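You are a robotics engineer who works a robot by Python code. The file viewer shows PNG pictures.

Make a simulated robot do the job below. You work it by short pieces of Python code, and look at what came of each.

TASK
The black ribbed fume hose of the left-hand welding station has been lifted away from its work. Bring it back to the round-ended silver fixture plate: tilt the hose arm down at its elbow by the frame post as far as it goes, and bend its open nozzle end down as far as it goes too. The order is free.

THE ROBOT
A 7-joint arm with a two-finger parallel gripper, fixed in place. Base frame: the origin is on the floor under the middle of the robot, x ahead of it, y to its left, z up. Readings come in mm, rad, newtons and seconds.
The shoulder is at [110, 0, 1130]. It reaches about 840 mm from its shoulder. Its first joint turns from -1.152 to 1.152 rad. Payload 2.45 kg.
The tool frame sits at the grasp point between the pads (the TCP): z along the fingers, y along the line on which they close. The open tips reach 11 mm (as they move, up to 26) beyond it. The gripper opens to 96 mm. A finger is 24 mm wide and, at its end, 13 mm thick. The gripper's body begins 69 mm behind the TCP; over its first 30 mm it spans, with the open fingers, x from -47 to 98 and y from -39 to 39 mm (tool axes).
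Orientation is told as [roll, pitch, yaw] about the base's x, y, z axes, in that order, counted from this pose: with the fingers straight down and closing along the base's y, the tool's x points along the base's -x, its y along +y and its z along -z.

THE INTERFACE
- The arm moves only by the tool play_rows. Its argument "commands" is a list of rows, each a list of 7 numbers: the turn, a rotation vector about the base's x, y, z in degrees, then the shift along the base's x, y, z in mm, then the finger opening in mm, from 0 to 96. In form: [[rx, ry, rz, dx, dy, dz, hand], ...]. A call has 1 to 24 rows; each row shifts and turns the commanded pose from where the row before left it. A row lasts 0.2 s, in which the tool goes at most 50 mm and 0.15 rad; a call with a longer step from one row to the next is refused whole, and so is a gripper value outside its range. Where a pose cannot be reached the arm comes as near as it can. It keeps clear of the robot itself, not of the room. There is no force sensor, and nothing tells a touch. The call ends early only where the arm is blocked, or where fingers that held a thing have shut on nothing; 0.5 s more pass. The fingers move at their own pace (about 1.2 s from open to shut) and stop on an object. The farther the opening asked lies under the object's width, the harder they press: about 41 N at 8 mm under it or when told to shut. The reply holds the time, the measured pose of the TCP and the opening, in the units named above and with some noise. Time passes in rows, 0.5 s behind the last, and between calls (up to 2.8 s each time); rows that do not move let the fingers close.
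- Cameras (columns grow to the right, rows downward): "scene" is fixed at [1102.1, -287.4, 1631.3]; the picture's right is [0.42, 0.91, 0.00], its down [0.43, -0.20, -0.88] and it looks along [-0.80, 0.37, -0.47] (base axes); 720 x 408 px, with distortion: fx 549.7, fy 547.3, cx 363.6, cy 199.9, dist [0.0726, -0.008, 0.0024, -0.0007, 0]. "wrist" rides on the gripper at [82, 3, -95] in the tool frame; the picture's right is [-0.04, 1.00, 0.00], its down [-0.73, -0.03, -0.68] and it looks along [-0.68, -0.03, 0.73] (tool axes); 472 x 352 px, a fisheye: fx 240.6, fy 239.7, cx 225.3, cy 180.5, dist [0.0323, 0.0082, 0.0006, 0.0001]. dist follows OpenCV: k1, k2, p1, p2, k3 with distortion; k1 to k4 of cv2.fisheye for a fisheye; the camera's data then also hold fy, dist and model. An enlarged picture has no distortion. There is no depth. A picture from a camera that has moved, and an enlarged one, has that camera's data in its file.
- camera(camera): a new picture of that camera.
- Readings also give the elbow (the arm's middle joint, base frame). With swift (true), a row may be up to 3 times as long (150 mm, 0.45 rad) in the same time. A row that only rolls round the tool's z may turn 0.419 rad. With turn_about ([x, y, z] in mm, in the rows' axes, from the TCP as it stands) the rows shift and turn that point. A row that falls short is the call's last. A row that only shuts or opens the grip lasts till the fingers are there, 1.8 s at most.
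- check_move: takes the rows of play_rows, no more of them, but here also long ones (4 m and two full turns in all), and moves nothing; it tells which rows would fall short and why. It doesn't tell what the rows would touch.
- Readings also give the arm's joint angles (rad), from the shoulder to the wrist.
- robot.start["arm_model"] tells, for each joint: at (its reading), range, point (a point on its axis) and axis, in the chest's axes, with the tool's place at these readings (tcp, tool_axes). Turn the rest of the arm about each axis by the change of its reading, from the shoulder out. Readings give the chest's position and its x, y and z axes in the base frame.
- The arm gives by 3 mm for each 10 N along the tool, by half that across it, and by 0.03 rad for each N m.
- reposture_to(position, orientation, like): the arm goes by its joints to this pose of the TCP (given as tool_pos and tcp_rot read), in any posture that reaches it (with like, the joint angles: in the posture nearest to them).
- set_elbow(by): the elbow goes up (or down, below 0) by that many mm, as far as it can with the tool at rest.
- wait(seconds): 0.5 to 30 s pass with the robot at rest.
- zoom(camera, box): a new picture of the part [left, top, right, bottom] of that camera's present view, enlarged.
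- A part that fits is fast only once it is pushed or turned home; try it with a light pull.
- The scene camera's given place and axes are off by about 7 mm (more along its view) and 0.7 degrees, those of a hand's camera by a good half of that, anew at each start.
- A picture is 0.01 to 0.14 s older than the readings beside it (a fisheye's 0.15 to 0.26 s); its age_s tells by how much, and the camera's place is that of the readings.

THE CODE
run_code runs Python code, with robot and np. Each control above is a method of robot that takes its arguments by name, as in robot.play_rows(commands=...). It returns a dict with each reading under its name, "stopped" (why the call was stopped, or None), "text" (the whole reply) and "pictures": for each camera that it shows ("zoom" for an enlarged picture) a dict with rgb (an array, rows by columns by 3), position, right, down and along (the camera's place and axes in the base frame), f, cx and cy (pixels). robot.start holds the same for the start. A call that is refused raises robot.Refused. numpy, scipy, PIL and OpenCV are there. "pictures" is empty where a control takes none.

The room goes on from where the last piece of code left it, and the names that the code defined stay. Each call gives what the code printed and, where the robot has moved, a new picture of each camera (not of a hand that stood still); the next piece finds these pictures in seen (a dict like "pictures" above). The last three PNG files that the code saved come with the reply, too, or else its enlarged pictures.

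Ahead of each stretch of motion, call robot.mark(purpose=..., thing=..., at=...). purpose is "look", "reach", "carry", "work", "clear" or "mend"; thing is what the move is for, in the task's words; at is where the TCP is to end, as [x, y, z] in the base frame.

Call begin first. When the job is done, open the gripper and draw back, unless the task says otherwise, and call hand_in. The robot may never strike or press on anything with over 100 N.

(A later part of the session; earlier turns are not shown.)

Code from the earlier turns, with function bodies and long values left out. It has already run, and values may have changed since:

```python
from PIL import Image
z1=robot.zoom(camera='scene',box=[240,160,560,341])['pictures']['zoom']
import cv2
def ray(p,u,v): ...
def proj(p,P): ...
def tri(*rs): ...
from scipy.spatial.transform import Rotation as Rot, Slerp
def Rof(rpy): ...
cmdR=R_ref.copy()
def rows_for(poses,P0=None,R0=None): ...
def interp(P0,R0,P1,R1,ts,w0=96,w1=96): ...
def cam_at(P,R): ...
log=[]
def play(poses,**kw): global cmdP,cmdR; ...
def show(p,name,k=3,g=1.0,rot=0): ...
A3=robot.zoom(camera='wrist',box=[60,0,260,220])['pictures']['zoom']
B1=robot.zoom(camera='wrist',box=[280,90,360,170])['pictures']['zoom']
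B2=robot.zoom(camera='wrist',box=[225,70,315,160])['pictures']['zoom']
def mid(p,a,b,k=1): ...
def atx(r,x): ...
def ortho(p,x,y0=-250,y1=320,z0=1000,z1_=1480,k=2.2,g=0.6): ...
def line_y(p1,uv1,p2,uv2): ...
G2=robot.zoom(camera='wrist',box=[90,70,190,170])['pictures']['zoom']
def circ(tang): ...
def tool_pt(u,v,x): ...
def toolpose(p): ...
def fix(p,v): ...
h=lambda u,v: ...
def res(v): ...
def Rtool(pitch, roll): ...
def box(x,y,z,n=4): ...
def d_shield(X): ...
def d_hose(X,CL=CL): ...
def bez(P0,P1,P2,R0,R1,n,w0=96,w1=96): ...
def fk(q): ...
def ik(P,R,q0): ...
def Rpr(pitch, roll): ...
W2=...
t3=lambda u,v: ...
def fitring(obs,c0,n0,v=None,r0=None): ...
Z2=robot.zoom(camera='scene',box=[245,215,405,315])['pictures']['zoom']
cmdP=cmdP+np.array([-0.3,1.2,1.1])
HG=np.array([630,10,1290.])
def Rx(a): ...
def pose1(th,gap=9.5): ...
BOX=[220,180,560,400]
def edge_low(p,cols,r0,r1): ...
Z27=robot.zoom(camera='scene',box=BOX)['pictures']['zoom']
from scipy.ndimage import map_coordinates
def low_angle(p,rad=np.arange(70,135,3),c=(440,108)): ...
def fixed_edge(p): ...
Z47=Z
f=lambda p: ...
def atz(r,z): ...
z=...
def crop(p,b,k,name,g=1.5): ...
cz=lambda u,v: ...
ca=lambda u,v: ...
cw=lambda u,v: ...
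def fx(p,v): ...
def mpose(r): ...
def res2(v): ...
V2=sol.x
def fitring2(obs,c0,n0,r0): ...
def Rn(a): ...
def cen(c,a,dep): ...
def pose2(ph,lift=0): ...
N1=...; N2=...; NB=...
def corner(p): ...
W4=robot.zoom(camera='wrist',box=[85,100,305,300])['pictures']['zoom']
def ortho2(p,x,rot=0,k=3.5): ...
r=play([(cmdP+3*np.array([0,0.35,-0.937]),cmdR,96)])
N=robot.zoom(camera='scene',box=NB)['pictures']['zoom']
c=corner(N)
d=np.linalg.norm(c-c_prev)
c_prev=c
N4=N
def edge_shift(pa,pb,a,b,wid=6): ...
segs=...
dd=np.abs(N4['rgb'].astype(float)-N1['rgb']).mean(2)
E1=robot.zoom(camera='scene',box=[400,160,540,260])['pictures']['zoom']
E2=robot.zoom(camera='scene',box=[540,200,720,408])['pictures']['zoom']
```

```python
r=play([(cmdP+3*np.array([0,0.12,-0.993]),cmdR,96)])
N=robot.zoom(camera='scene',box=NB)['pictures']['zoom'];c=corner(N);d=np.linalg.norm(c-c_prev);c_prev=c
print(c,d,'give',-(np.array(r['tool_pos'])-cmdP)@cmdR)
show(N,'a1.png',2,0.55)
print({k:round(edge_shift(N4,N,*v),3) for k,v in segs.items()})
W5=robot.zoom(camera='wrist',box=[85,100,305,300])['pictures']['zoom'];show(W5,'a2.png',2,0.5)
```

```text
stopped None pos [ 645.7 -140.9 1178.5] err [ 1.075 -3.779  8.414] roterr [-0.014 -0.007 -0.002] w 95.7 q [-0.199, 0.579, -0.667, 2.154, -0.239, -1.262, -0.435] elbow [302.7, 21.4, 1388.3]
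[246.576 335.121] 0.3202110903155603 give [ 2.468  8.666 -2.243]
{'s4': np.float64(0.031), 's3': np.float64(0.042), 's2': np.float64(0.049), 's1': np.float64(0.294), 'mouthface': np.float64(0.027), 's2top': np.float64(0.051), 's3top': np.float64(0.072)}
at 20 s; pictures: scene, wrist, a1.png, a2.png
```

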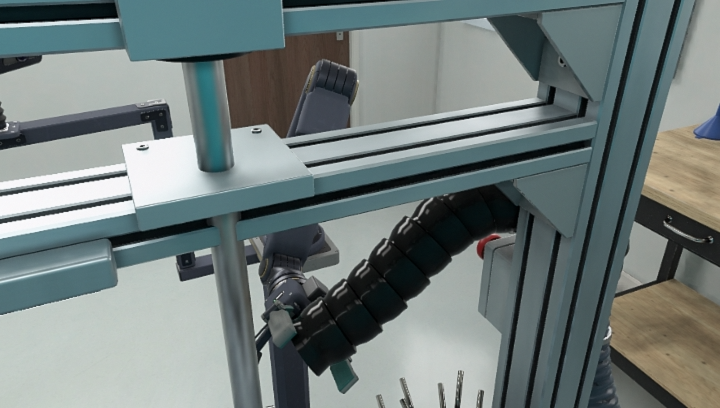

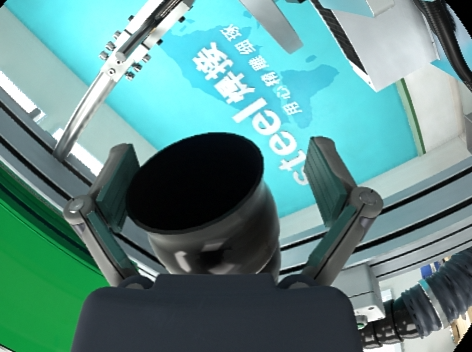

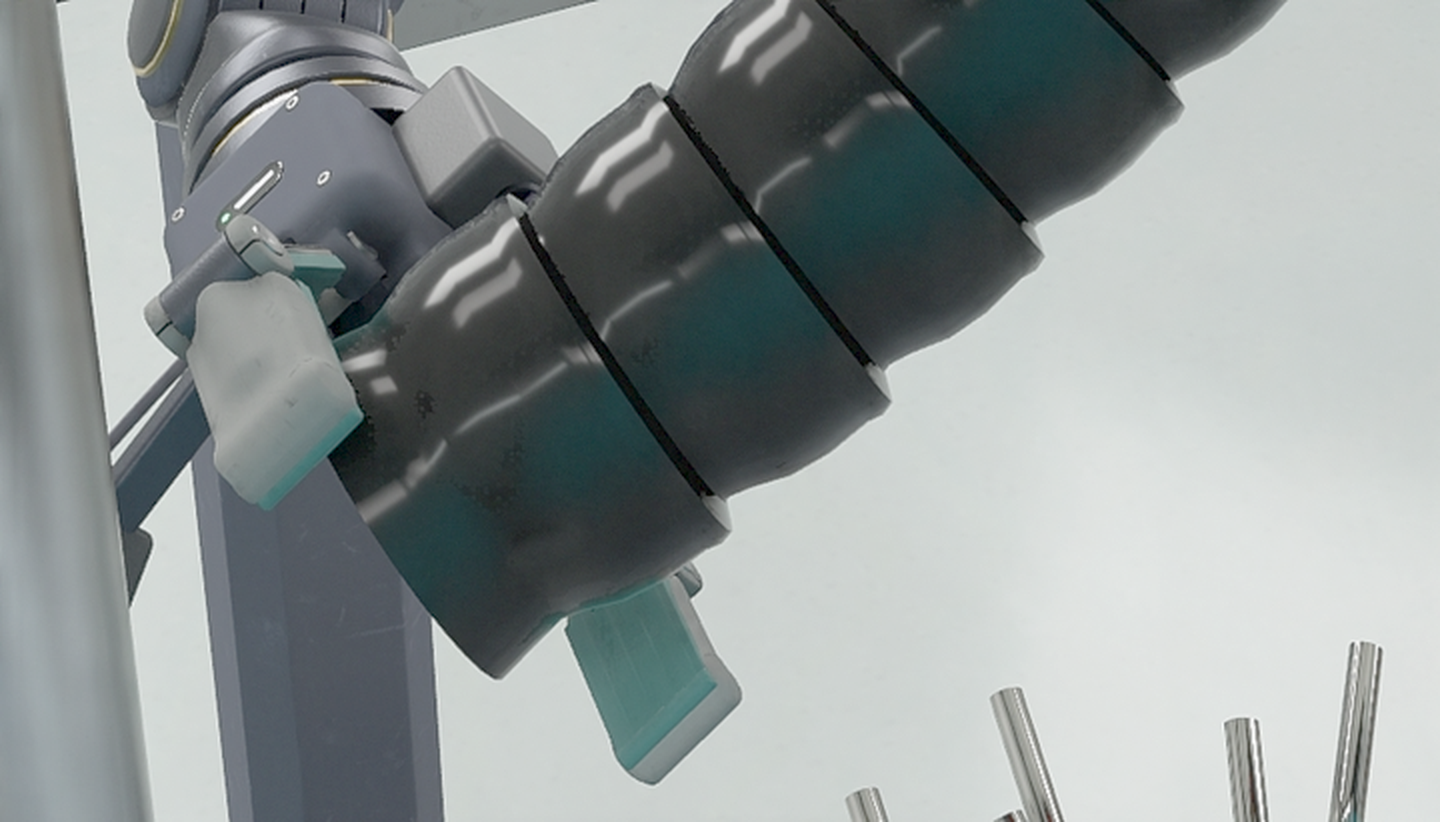

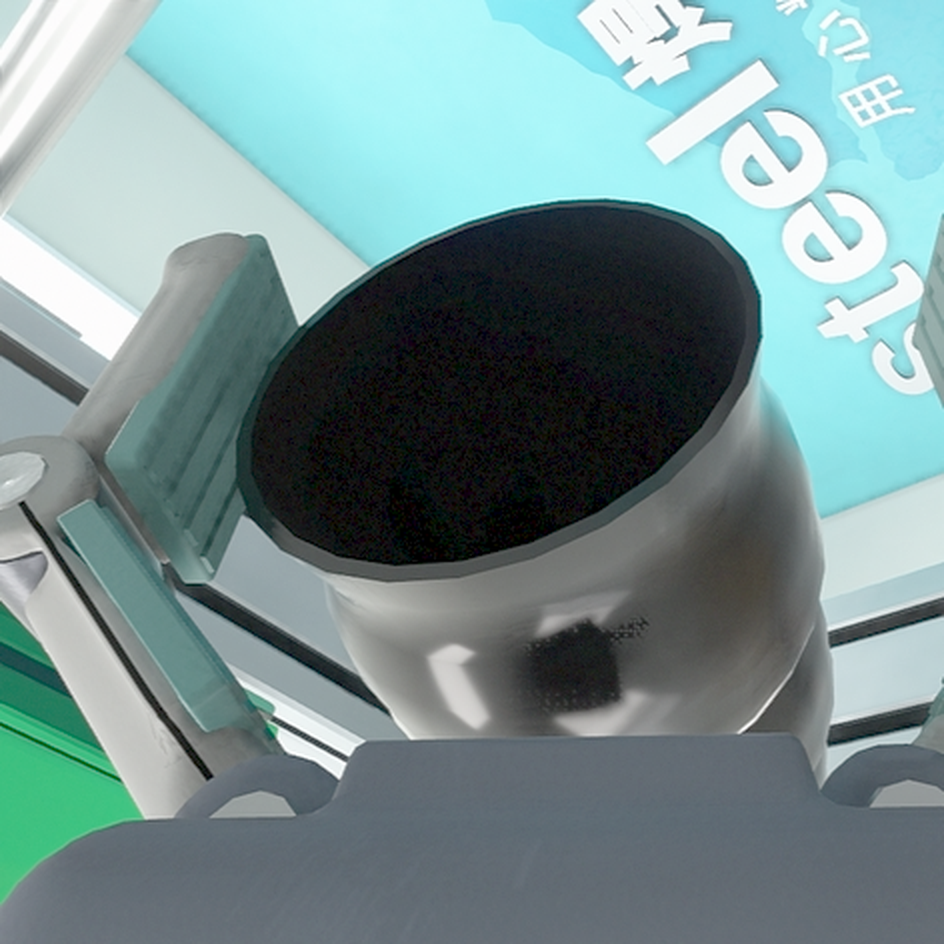

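```python
z1n=robot.zoom(camera='scene',box=[240,160,560,341])['pictures']['zoom']
a=z1['rgb'][30:260,380:660];b=z1n['rgb'][30:260,380:660]
g=lambda x:(255*(x/255.)**.5).astype(np.uint8)
Image.fromarray(np.hstack([g(a),g(b)])).resize((1680,690),Image.LANCZOS).save('a1.png')
Image.fromarray(np.stack([g(a).mean(2),g(b).mean(2),g(b).mean(2)],2).astype(np.uint8)).resize((1120,920),Image.LANCZOS).save('a2.png')
U=robot.zoom(camera='wrist',box=[300,220,460,350])['pictures']['zoom'];show(U,'a3.png',2,0.6)
```

```text
at 20 s; pictures: a1.png, a2.png, a3.png
```

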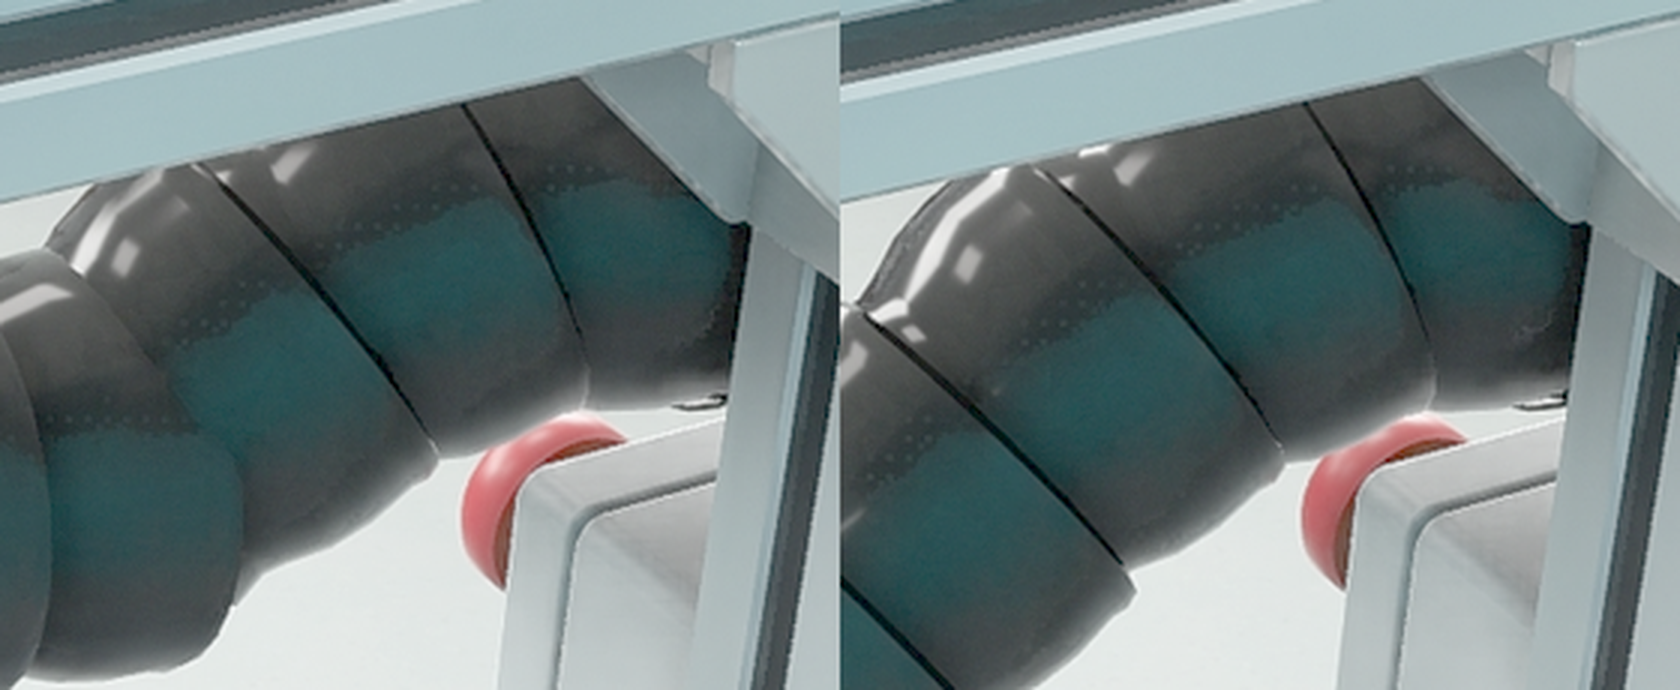

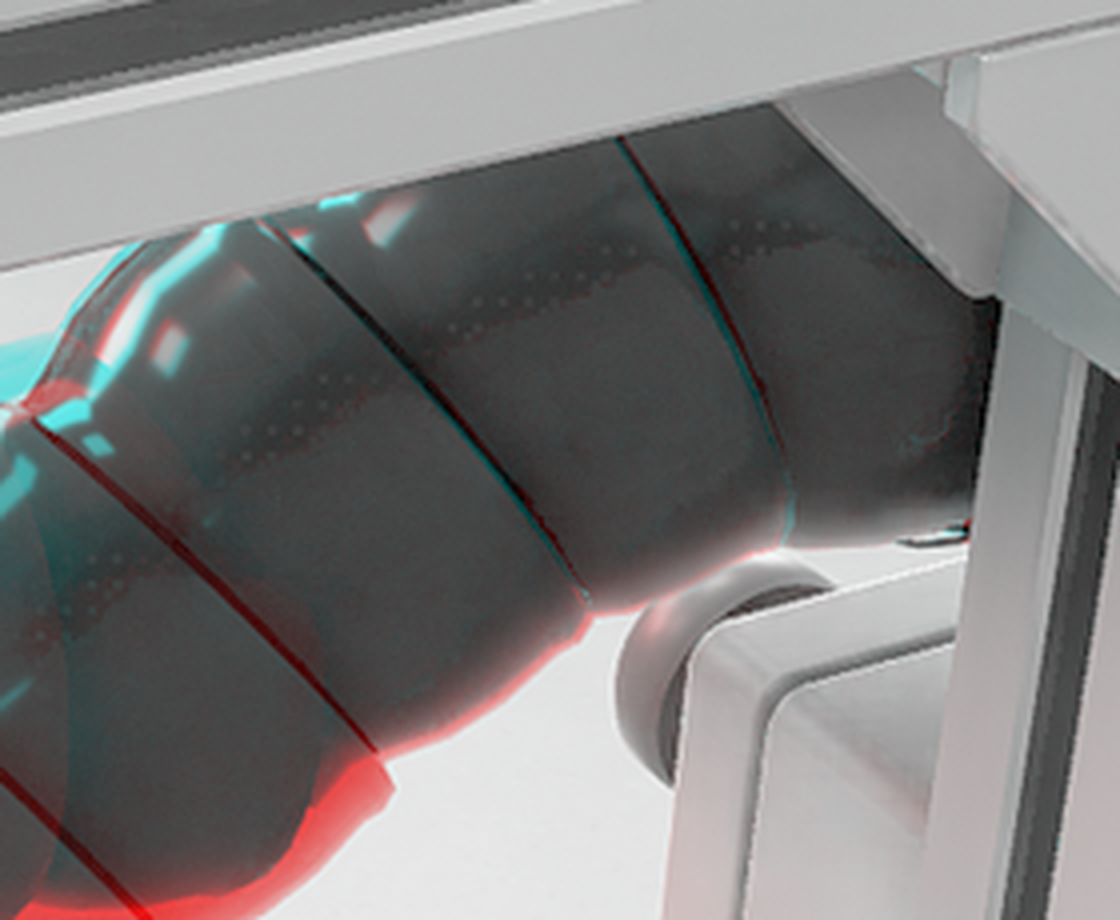

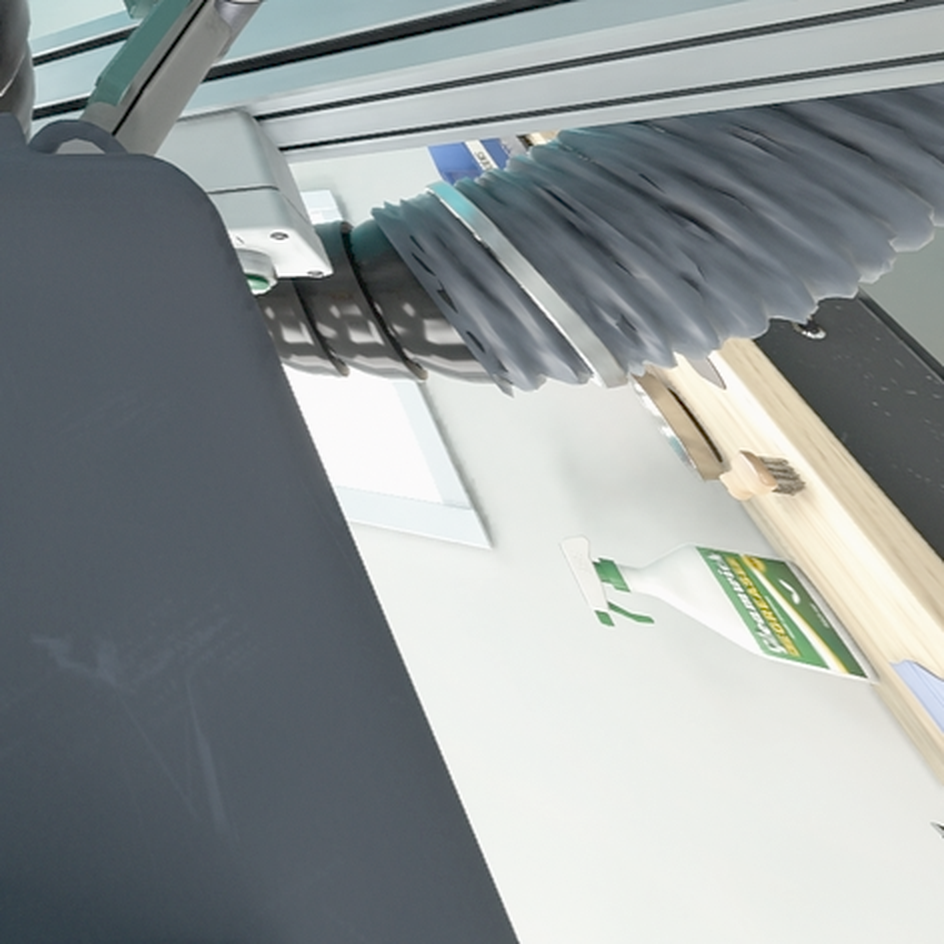

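```python
zs=z if isinstance(z,dict) else None
print(type(z))
zn=robot.zoom(camera='scene',box=[370,170,530,290])['pictures']['zoom']
old=np.array(Image.open('g370.png').convert('RGB'))
new=np.array(Image.fromarray((255*(zn['rgb']/255.)**0.5).astype(np.uint8)).resize((1440,822),Image.LANCZOS))
Image.fromarray(np.stack([old.mean(2),new.mean(2),new.mean(2)],2).astype(np.uint8)).save('a1.png')
Image.fromarray(new).save('a2.png')
ra2=fitring2([(zn,h(*u)) for u in[(640,186),(700,246),(760,313),(820,387),(860,445),(878,488)]]+[(B2,h(*u)) for u in[(678,362),(686,390),(668,462),(620,553),(540,665),(460,752),(400,803)]],[640,43,1314],[-.1,.55],38.4)
ra1=fitring2([(zn,h(*u)) for u in[(903,125),(945,195),(985,270),(1015,335),(1030,390),(1029,420)]]+[(B1,h(*u)) for u in[(340,300),(375,345),(383,410),(372,480),(255,715),(200,762)]],[645,80,1327],[-.1,.3],38.4)
rst=fitring2([(B1,h(*u)) for u in[(650,286),(700,325),(735,400),(747,500),(740,630),(712,740),(670,805)]],[645,140,1335],[0,0],39)
for x,e in(ra2,ra1,rst): print(x,np.degrees(x[3:5]),e)
rs1=fitring2([(W2,t3(*u)) for u in[(470,298),(520,306),(600,305),(690,286),(760,255),(792,222)]]+[(G2,h(*u)) for u in[(505,332),(505,400),(530,510),(575,620),(630,710),(680,762)]]+[(Z2,h(*u)) for u in[(672,68),(697,150),(706,270),(695,420),(665,520),(625,587)]],[623,-132,1308],[0,-.2],38.4)
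rs2=fitring2([(W2,t3(*u)) for u in[(503,425),(540,452),(620,462),(700,450),(770,418),(799,375)]]+[(G2,h(*u)) for u in[(735,269),(740,335),(762,450),(800,570),(840,660),(870,712)]]+[(Z2,h(*u)) for u in[(890,35),(945,120),(970,260),(964,400),(935,520),(890,580)]],[623,-97,1301],[0,-.15],38.4)
rs3=fitring2([(W2,t3(*u)) for u in[(533,535),(570,572),(640,584),(720,572),(770,545),(793,505)]]+[(A3,h(*u)) for u in[(680,490),(684,520),(695,580),(708,635),(715,668)]]+[(Z2,h(*u)) for u in[(1110,12),(1170,75),(1215,220),(1221,340),(1205,470),(1165,540)]],[623,-62,1297],[0,-.1],38.4)
for x,e in(rs1,rs2,rs3): print(x,np.degrees(x[3:5]),e)
```

```text
<class 'int'>
[ 647.747   35.034 1316.186   -0.18     0.667   41.359] [-10.31   38.228] 1.4793789090626177
[ 653.246   66.191 1330.674   -0.412    0.534   41.678] [-23.62   30.602] 1.639115528834175
[ 645.268  132.963 1334.519    0.025   -0.031   38.958] [ 1.458 -1.796] 0.2398443126516385
[ 617.406 -132.134 1305.851   -0.035   -0.242   38.898] [ -2.015 -13.857] 2.0745664481057697
[ 620.489  -97.564 1299.46    -0.028   -0.192   38.668] [ -1.622 -11.026] 2.6818279227629254
[ 622.874  -62.293 1294.618   -0.028   -0.122   38.411] [-1.577 -6.979] 2.7416550254046315
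at 20 s; pictures: a1.png, a2.png
```

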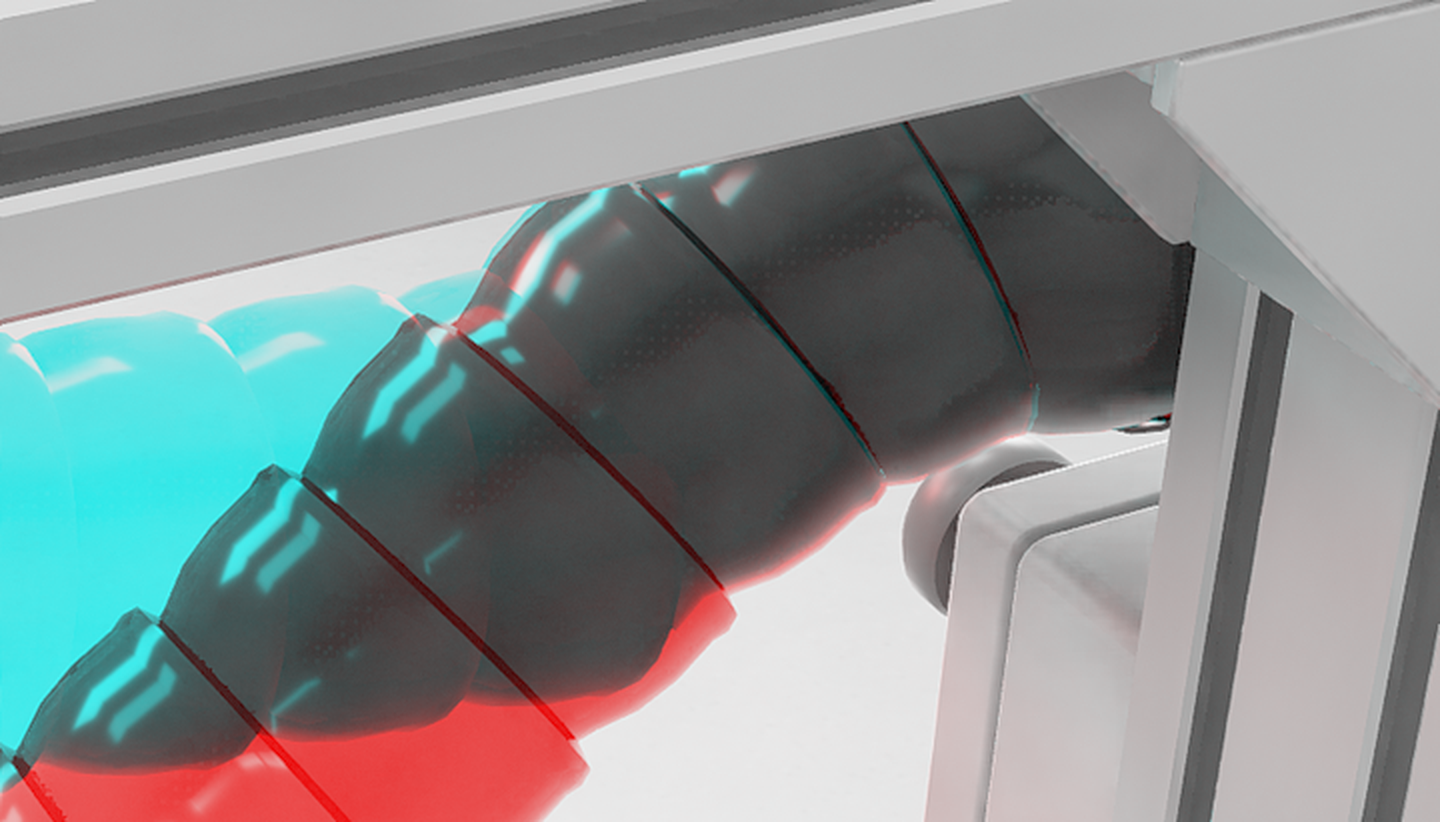

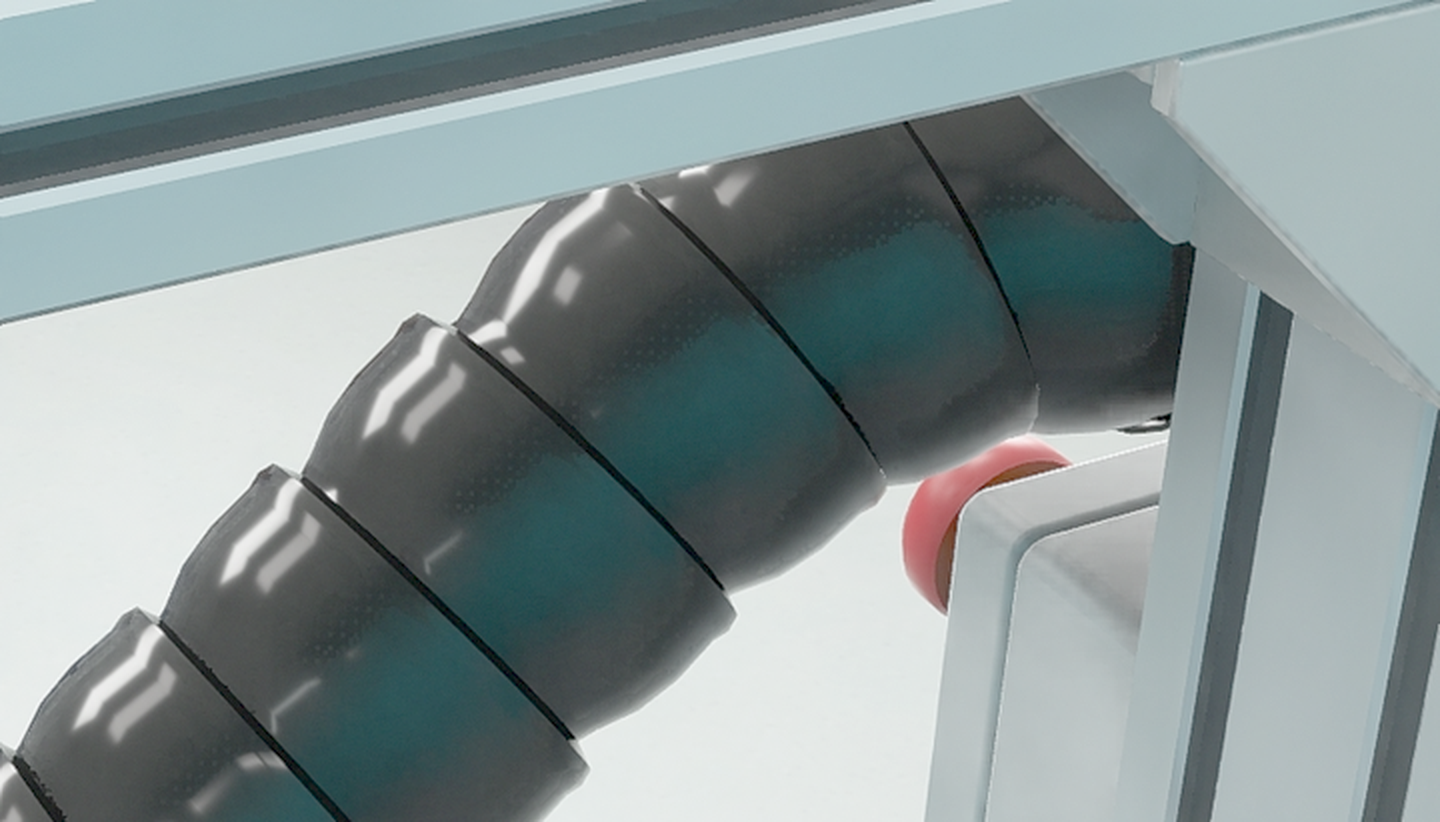

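```python
go=(old.astype(float)/255).mean(2)**2;gn=(new.astype(float)/255).mean(2)**2
from scipy.ndimage import gaussian_filter
def shift(a,b,kind,wid=16):
    a=np.array(a,float);b=np.array(b,float);t=(b-a)/np.linalg.norm(b-a);nn=np.array([-t[1],t[0]])
    ss=np.arange(-wid,wid+.01,.1);S=np.linspace(0,1,40)[:,None,None]*(b-a)+a+ss[None,:,None]*nn;o=[]
    for g_ in(go,gn):
        v=map_coordinates(g_,[S[...,1],S[...,0]],order=3).mean(0);v=gaussian_filter(v,10)
        o.append(ss[np.argmin(v)] if kind=='line' else ss[np.argmax(np.abs(np.gradient(v)))])
    return (a+b)/2+o[0]*nn,nn,o[1]-o[0]
E=[('a1',(910,132),(930,167),'line'),('a1',(935,176),(958,215),'line'),('a1',(962,224),(985,266),'line'),('a1',(988,274),(1006,310),'line'),('a1',(1010,320),(1024,350),'line'),
('a2',(650,196),(690,235),'line'),('a2',(700,245),(740,289),'line'),('a2',(750,300),(790,346),'line'),('a2',(800,358),(835,402),'line'),('a2',(842,414),(866,452),'line'),
('sb',(740,580),(790,553),'edge'),('sb',(800,546),(850,511),'edge'),('sb1',(888,481),(920,476),'edge'),('st',(492,250),(522,214),'edge'),
('f0',(1045,432),(1100,429),'edge'),('ref',(200,276),(400,234),'edge'),('ref',(903,520),(903,550),'edge'),('ref',(1000,492),(1140,450),'edge'),('ref',(945,630),(930,780),'edge')]
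SH=[(n_,)+shift(a,b,k) for n_,a,b,k in E]
for s_ in SH: print(s_[0],s_[1].round(),s_[2].round(2),round(s_[3],1))
pz=fx(zn,V2)
cc={'a1':np.array([652,74,1331.]),'a2':np.array([645,41,1315.]),'sb':np.array([642,25,1303.]),'st':np.array([642,22,1301.]),'sb1':np.array([648,52,1320.])}
def p3(n_,uv):
    o,d=ray(pz,*h(*uv));c=cc[n_];t=(c-o)@d;q=np.linalg.norm(o+t*d-c)
    return o+d*(t-(np.sqrt(max(38**2-q*q,0)) if n_[0]=='a' else 0))
for piv in([650,66,1327.],[652,74,1331.],[655,105,1335.]):
    A=[];b_=[]
    for n_,uv,nn,s_ in SH:
        if n_ in cc:
            X=p3(n_,uv);A.append([((proj(pz,X+0.01*np.cross(e,X-piv))-proj(pz,X))[0]*200)@nn for e in np.eye(3)]);b_.append(s_)
    A=np.array(A);b_=np.array(b_);w=np.linalg.lstsq(A,b_,rcond=None)[0];print(piv,np.degrees(w),np.std(A@w-b_),np.degrees(np.sqrt(np.diag(np.linalg.inv(A.T@A))))*0.4)
    for i in range(3):
        w=A[:,i]@b_/(A[:,i]@A[:,i]);print('  axis',i,np.degrees(w),np.sqrt(np.mean((A[:,i]*w-b_)**2)))
```

```text
a1 [920. 149.] [-0.87  0.5 ] -2.2
a1 [946. 196.] [-0.86  0.51] -4.9
a1 [973. 245.] [-0.88  0.48] -5.5
a1 [996. 292.] [-0.89  0.45] -5.7
a1 [1014.  336.] [-0.91  0.42] -6.6
a2 [671. 214.] [-0.7   0.72] 2.1
a2 [721. 266.] [-0.74  0.67] -0.5
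a2 [768. 325.] [-0.75  0.66] -3.2
a2 [816. 381.] [-0.78  0.62] -4.1
a2 [854. 433.] [-0.85  0.53] -5.0
sb [767. 571.] [0.48 0.88] 7.9
sb [826. 530.] [0.57 0.82] 8.0
sb1 [904. 479.] [0.15 0.99] 4.3
st [506. 231.] [0.77 0.64] 6.7
f0 [1073.  432.] [0.05 1.  ] 0.8
ref [300. 257.] [0.21 0.98] 0.0
ref [902. 535.] [-1.  0.] 0.0
ref [1068.  465.] [0.29 0.96] -0.1
ref [938. 705.] [-1.  -0.1] 0.5
[650, 66, 1327.0] [0.575 0.512 2.335] 0.9771895094493668 [0.058 0.288 0.164]
  axis 0 0.007992927726383858 5.221116147636143
  axis 1 -3.4404895034336325 1.8654655440507277
  axis 2 1.878240446549104 1.831988937254441
[652, 74, 1331.0] [0.428 0.416 2.119] 0.723250583975566 [0.057 0.287 0.162]
  axis 0 0.0911441451741409 5.211408757447982
  axis 1 -3.1303660081130134 1.7252241420681396
  axis 2 1.8099726162508116 1.44767447415724
[655, 105, 1335.0] [0.104 0.003 1.35 ] 0.586598943826351 [0.035 0.256 0.112]
  axis 0 0.06832391400711965 5.208890893520916
  axis 1 -2.7784569254643587 1.8413020453983862
  axis 2 1.3437197029520682 0.8008251415035464
at 20 s; pictures: none, as the robot has not moved
```

```python
for i,(P,R,r_) in enumerate(log):
    Pq,Rq,_=fk(r_['joint angles']);Pm,Rm=mpose(r_)
    print(i,'fk-cmd',(Pq-P).round(1),(1000*Rot.from_matrix(Rq@R.T).as_rotvec()).round(0),' meas-cmd',(Pm-P).round(1),(1000*Rot.from_matrix(Rm@R.T).as_rotvec()).round(0),r_['clock'])
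for py in (70,90,105,120,140,180,245):
    piv=np.array([650,py,1335.]);A=[];b_=[]
    for n_,uv,nn,s_ in SH:
        if n_ in cc:
            X=p3(n_,uv);A.append([((proj(pz,X+0.01*np.cross(e,X-piv))-proj(pz,X))[0]*200)@nn for e in np.eye(3)]);b_.append(s_)
    A=np.array(A);b_=np.array(b_);w=np.linalg.lstsq(A,b_,rcond=None)[0];wz=A[:,2]@b_/(A[:,2]@A[:,2]);print(py,np.degrees(w),np.std(A@w-b_).round(2),'z only',np.degrees(wz).round(2),np.sqrt(np.mean((A[:,2]*wz-b_)**2)).round(2))
```

```text
0 fk-cmd [0.4 1.  0.9] [-2. -1.  0.]  meas-cmd [-0.3  1.4  1.3] [-2. -3.  0.] 2.0
1 fk-cmd [-0.1  1.4  1.2] [-2.  2. -1.]  meas-cmd [-0.3  1.   0.9] [-3.  1.  0.] 5.6
2 fk-cmd [ 0.3 -0.   0.2] [-0.  1.  0.]  meas-cmd [ 1.  -0.7  0.9] [-3.  1.  0.] 7.1
3 fk-cmd [1.  1.1 1.5] [-1. -5.  2.]  meas-cmd [1.3 1.  2.6] [-2. -4.  1.] 8.0
4 fk-cmd [-0.   0.5  0.6] [-2. -1. -6.]  meas-cmd [-0.7  0.7  1.5] [-4. -3. -7.] 8.6
5 fk-cmd [ 0.5 -1.3  0.8] [-5. -3. -3.]  meas-cmd [-0.6 -2.8  0.7] [-6. -3. -2.] 10.3
6 fk-cmd [ 0.2 -1.6  1.3] [-4. -2. -0.]  meas-cmd [ 0.3 -2.   1.3] [-5. -0. -2.] 10.9
7 fk-cmd [ 0.7 -1.8  2.3] [-1. -1. -6.]  meas-cmd [-0.1 -2.3  2. ] [-2.  0. -6.] 11.5
8 fk-cmd [ 0.9 -1.6  0.7] [ 1.  0. -3.]  meas-cmd [ 0.3 -3.1  1.6] [ 0. -1. -4.] 12.2
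9 fk-cmd [ 0.8 -2.4  1.8] [-1. -3. -2.]  meas-cmd [ 0.8 -1.1  3. ] [ 1. -1. -1.] 12.9
10 fk-cmd [ 1.  -2.   0.1] [-3. -1. -3.]  meas-cmd [ 0.7 -2.4 -0.9] [-3. -2. -2.] 13.4
11 fk-cmd [ 1.5 -1.2  0.7] [-2. -0. -2.]  meas-cmd [ 1.7 -2.   0.6] [-1. -0. -2.] 14.0
12 fk-cmd [ 1.2 -1.7  1.8] [-6. -0. -2.]  meas-cmd [ 1.  -1.9  2.4] [-5. -0. -4.] 14.6
13 fk-cmd [ 1.9 -4.7  6.3] [-14.  -5.  -6.]  meas-cmd [ 1.3 -4.6  5.7] [-13.  -8.  -7.] 15.1
14 fk-cmd [ 0.7 -2.   0.2] [-1. -5. -0.]  meas-cmd [ 0.7 -0.6  0.6] [ 1. -3.  1.] 16.6
15 fk-cmd [ 0.1 -0.4  0.8] [-2. -1.  2.]  meas-cmd [ 0.9 -1.1  1.1] [-3. -0.  2.] 17.5
16 fk-cmd [ 0.8 -1.2  3.7] [-9.  3.  4.]  meas-cmd [-0.7 -1.3  4. ] [-10.   4.   4.] 18.3
17 fk-cmd [ 0.8 -2.5  6.2] [-11.  -2.   3.]  meas-cmd [-0.4 -2.5  6.6] [-12.  -3.   2.] 18.9
18 fk-cmd [ 0.8 -4.1  8.8] [-15.  -7.  -0.]  meas-cmd [ 1.1 -3.8  8.4] [-14.  -7.  -2.] 19.6
70 [0.482 0.053 1.901] 0.85 z only 1.8 1.69
90 [0.286 0.358 1.642] 0.54 z only 1.44 1.2
105 [ 0.154 -0.065  1.226] 0.61 z only 1.23 1.03
120 [ 0.084 -0.396  0.948] 0.69 z only 1.08 0.96
140 [ 0.038 -0.685  0.717] 0.76 z only 0.91 0.95
180 [ 0.004 -0.995  0.477] 0.84 z only 0.7 1.03
245 [-0.01  -1.215  0.308] 0.89 z only 0.5 1.17
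at 20 s; pictures: none, as the robot has not moved
```

```python
Gc=np.array([636,-53.8,1243.5])
pe=[pose2(4,3),pose2(0,11),cen([636.5,-128,1199.5],30,6),cen([636.5,-105,1210.8],30,5),cen([636.5,-80,1225.8],33,4),cen([636,-62,1238.2],35,4),cen(Gc,36,4)]
print(robot.check_move(commands=rows_for(pe))['text'])
robot.mark(purpose='reach',thing='hose arm',at=pe[-1][0].tolist())
r=play(pe+[(pe[-1][0],pe[-1][1],66)])
Zg=robot.zoom(camera='scene',box=BOX)['pictures']['zoom'];show(Zg,'a1.png',2,0.6)
Eg=robot.zoom(camera='scene',box=[370,170,530,290])['pictures']['zoom']
```

```text
every row is in reach
stopped None pos [ 640.7  -54.8 1242.3] err [ 0.739 -0.613 -1.6  ] roterr [-0.002  0.006  0.001] w 71.2 q [-0.485, 0.314, -0.674, 2.199, -0.058, -0.983, -0.71] elbow [224.0, 40.8, 1430.1]
at 23 s; pictures: scene, wrist, a1.png
```

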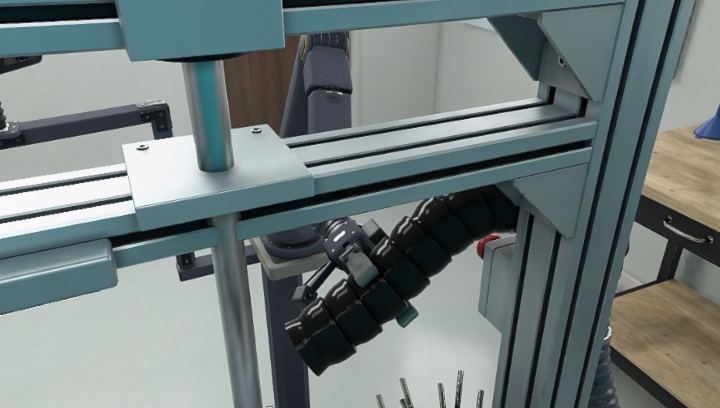

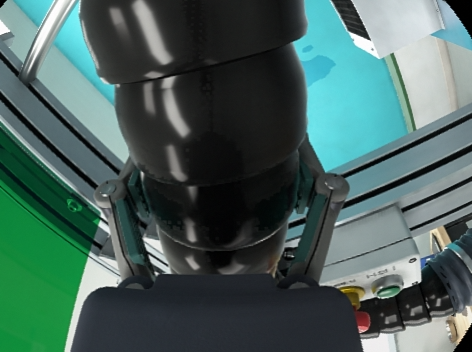

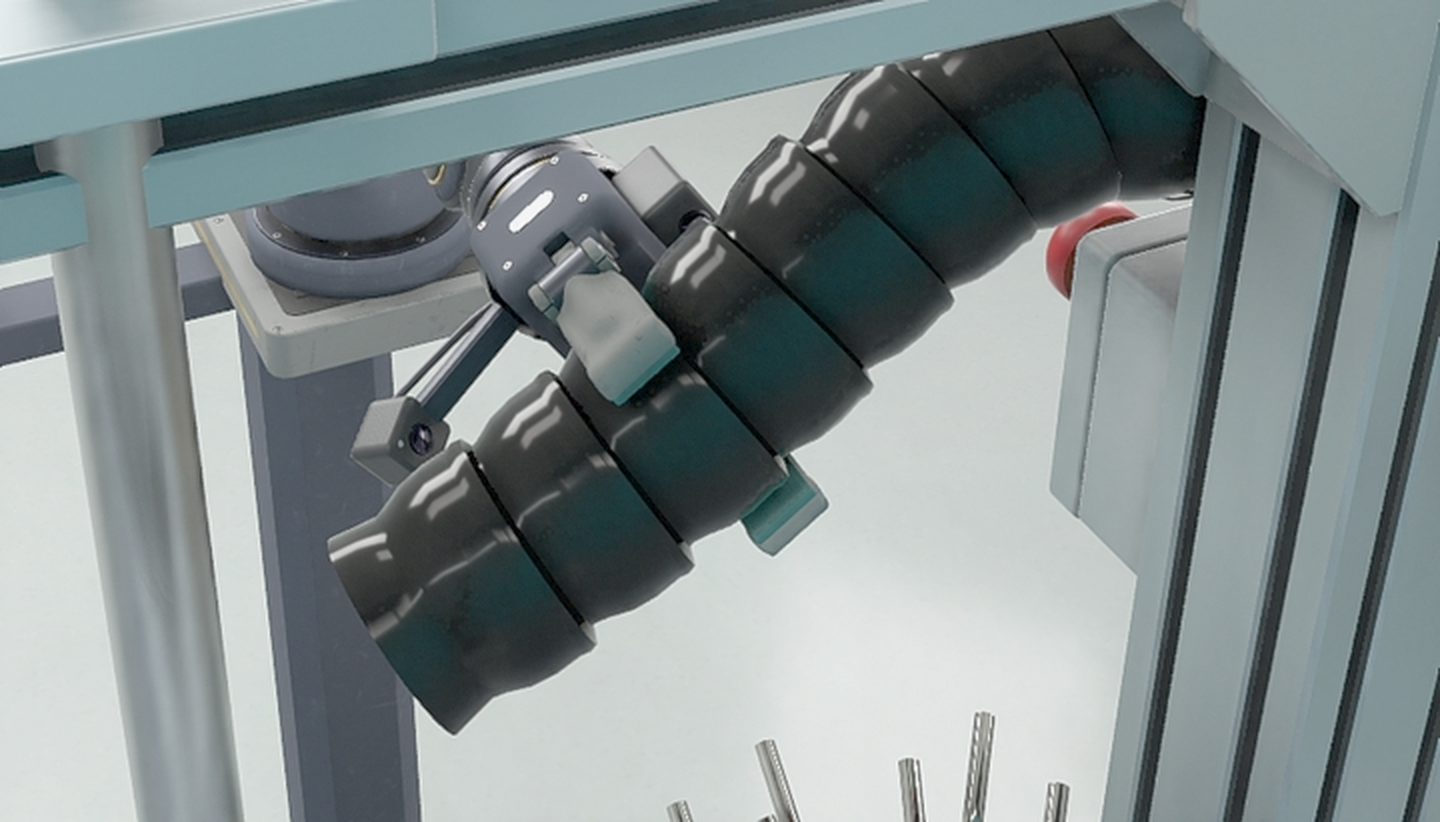

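```python
PV=np.array([650,78,1331.]);Pg0=cmdP.copy();Rg0=cmdR.copy()
def pose3(ps,ax=np.array([0,0,1.]),pre=3.5,PV=PV):
    Q=Rot.from_rotvec(np.radians(ps)*ax/np.linalg.norm(ax)).as_matrix();R=Q@Rg0
    return (PV+Q@(Pg0+np.array([0,-0.6,-0.8])-PV)+pre*R[:,1],R,66)
robot.mark(purpose='work',thing='hose arm',at=pose3(4)[0].tolist())
r=play([pose3(2),pose3(4)])
Zh=robot.zoom(camera='scene',box=BOX)['pictures']['zoom']
Eh=robot.zoom(camera='scene',box=[370,170,530,290])['pictures']['zoom']
def anag(a,b,name,k=2):
    g=lambda x:(255*(x['rgb']/255.)**.5).mean(2)
    im=Image.fromarray(np.stack([g(a),g(b),g(b)],2).astype(np.uint8));im.resize((im.width*k,im.height*k),Image.LANCZOS).save(name)
anag(Zg,Zh,'a1.png');anag(Eg,Eh,'a2.png')
```

```text
stopped None pos [ 650.2  -54.6 1243.9] err [ 0.612 -1.499  3.607] roterr [-0.006 -0.    -0.001] w 71.2 q [-0.428, 0.344, -0.663, 2.166, -0.178, -1.014, -0.62] elbow [235.8, 36.9, 1427.1]
at 24 s; pictures: scene, wrist, a1.png, a2.png
```

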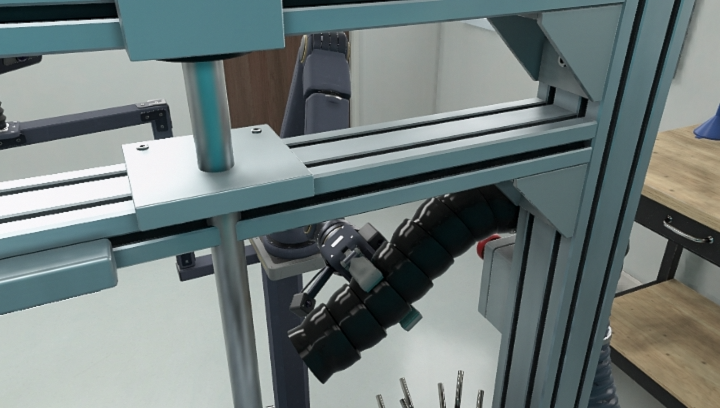

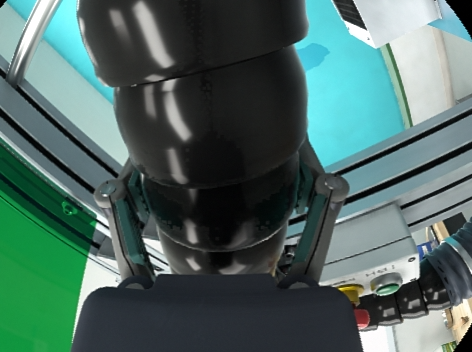

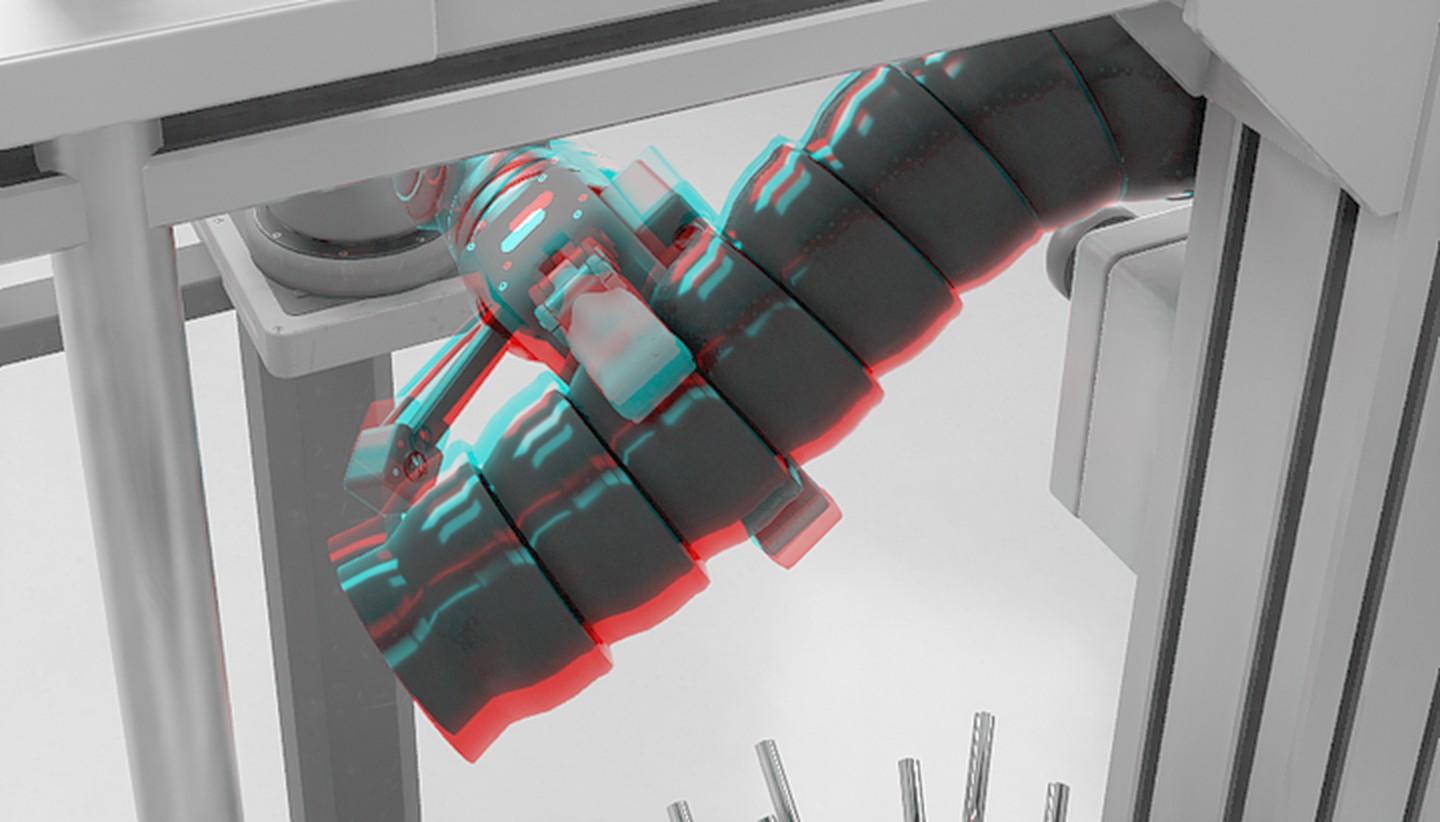

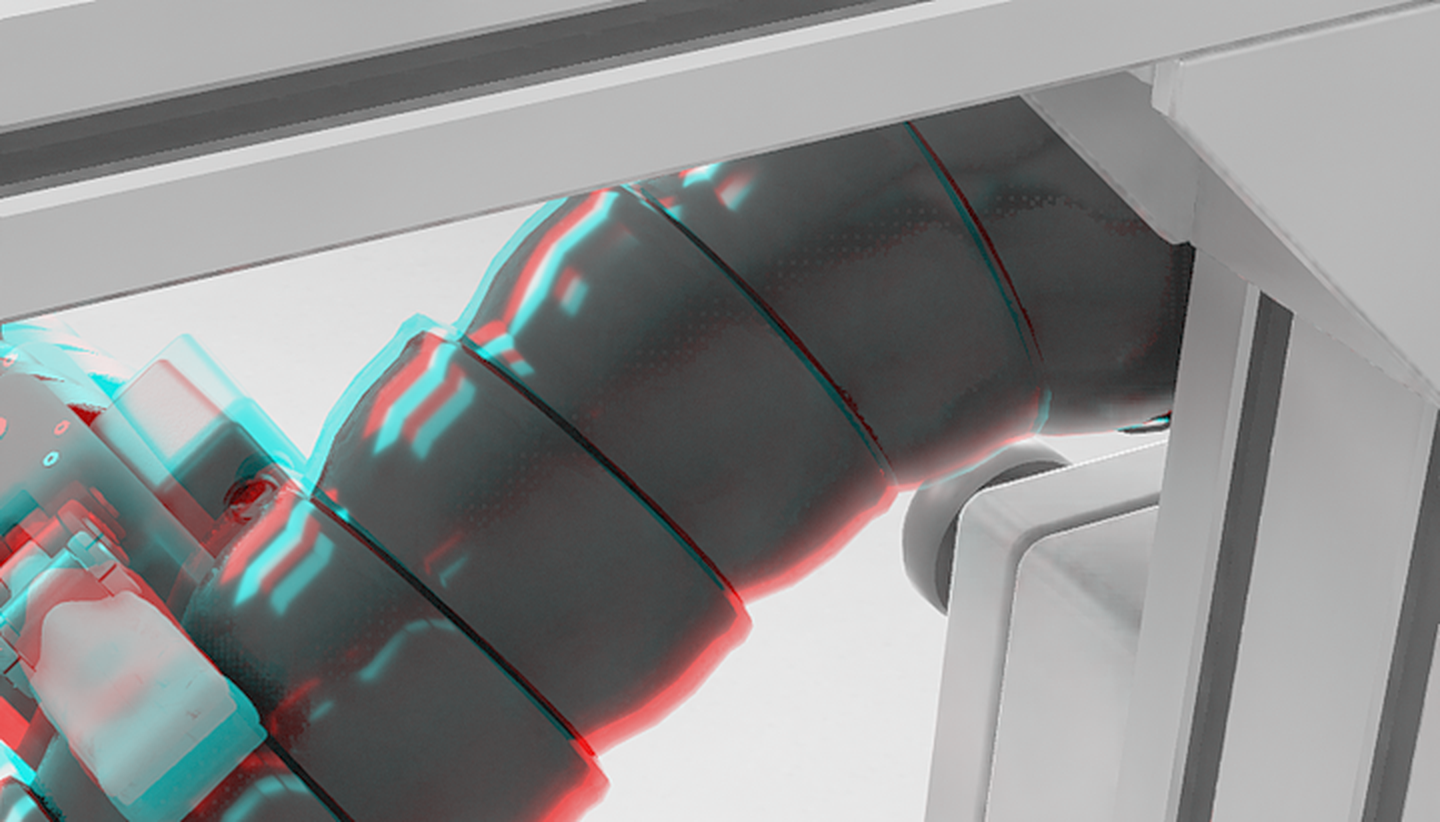

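```python
def pose4(ps,up,pre=0,w=66):
    Q=Rot.from_euler('z',ps,degrees=True).as_matrix()@Rx(-up);R=Q@Rg0
    return (PV+Q@(Pg0+np.array([0,-0.6,-0.8])-PV)+pre*R[:,1],R,w)
robot.mark(purpose='work',thing='hose arm',at=pose4(4,2.2)[0].tolist())
r=play([pose4(4,0.3),pose4(4,2.2)])
Zi=robot.zoom(camera='scene',box=BOX)['pictures']['zoom']
Ei=robot.zoom(camera='scene',box=[370,170,530,290])['pictures']['zoom']
anag(Zh,Zi,'a1.png');anag(Eh,Ei,'a2.png')
```

```text
stopped None pos [ 649.1  -56.6 1246.3] err [-0.377  1.832 -1.963] roterr [0.001 0.012 0.002] w 71.2 q [-0.426, 0.335, -0.672, 2.161, -0.202, -0.998, -0.637] elbow [233.5, 39.2, 1425.4]
at 25 s; pictures: scene, wrist, a1.png, a2.png
```

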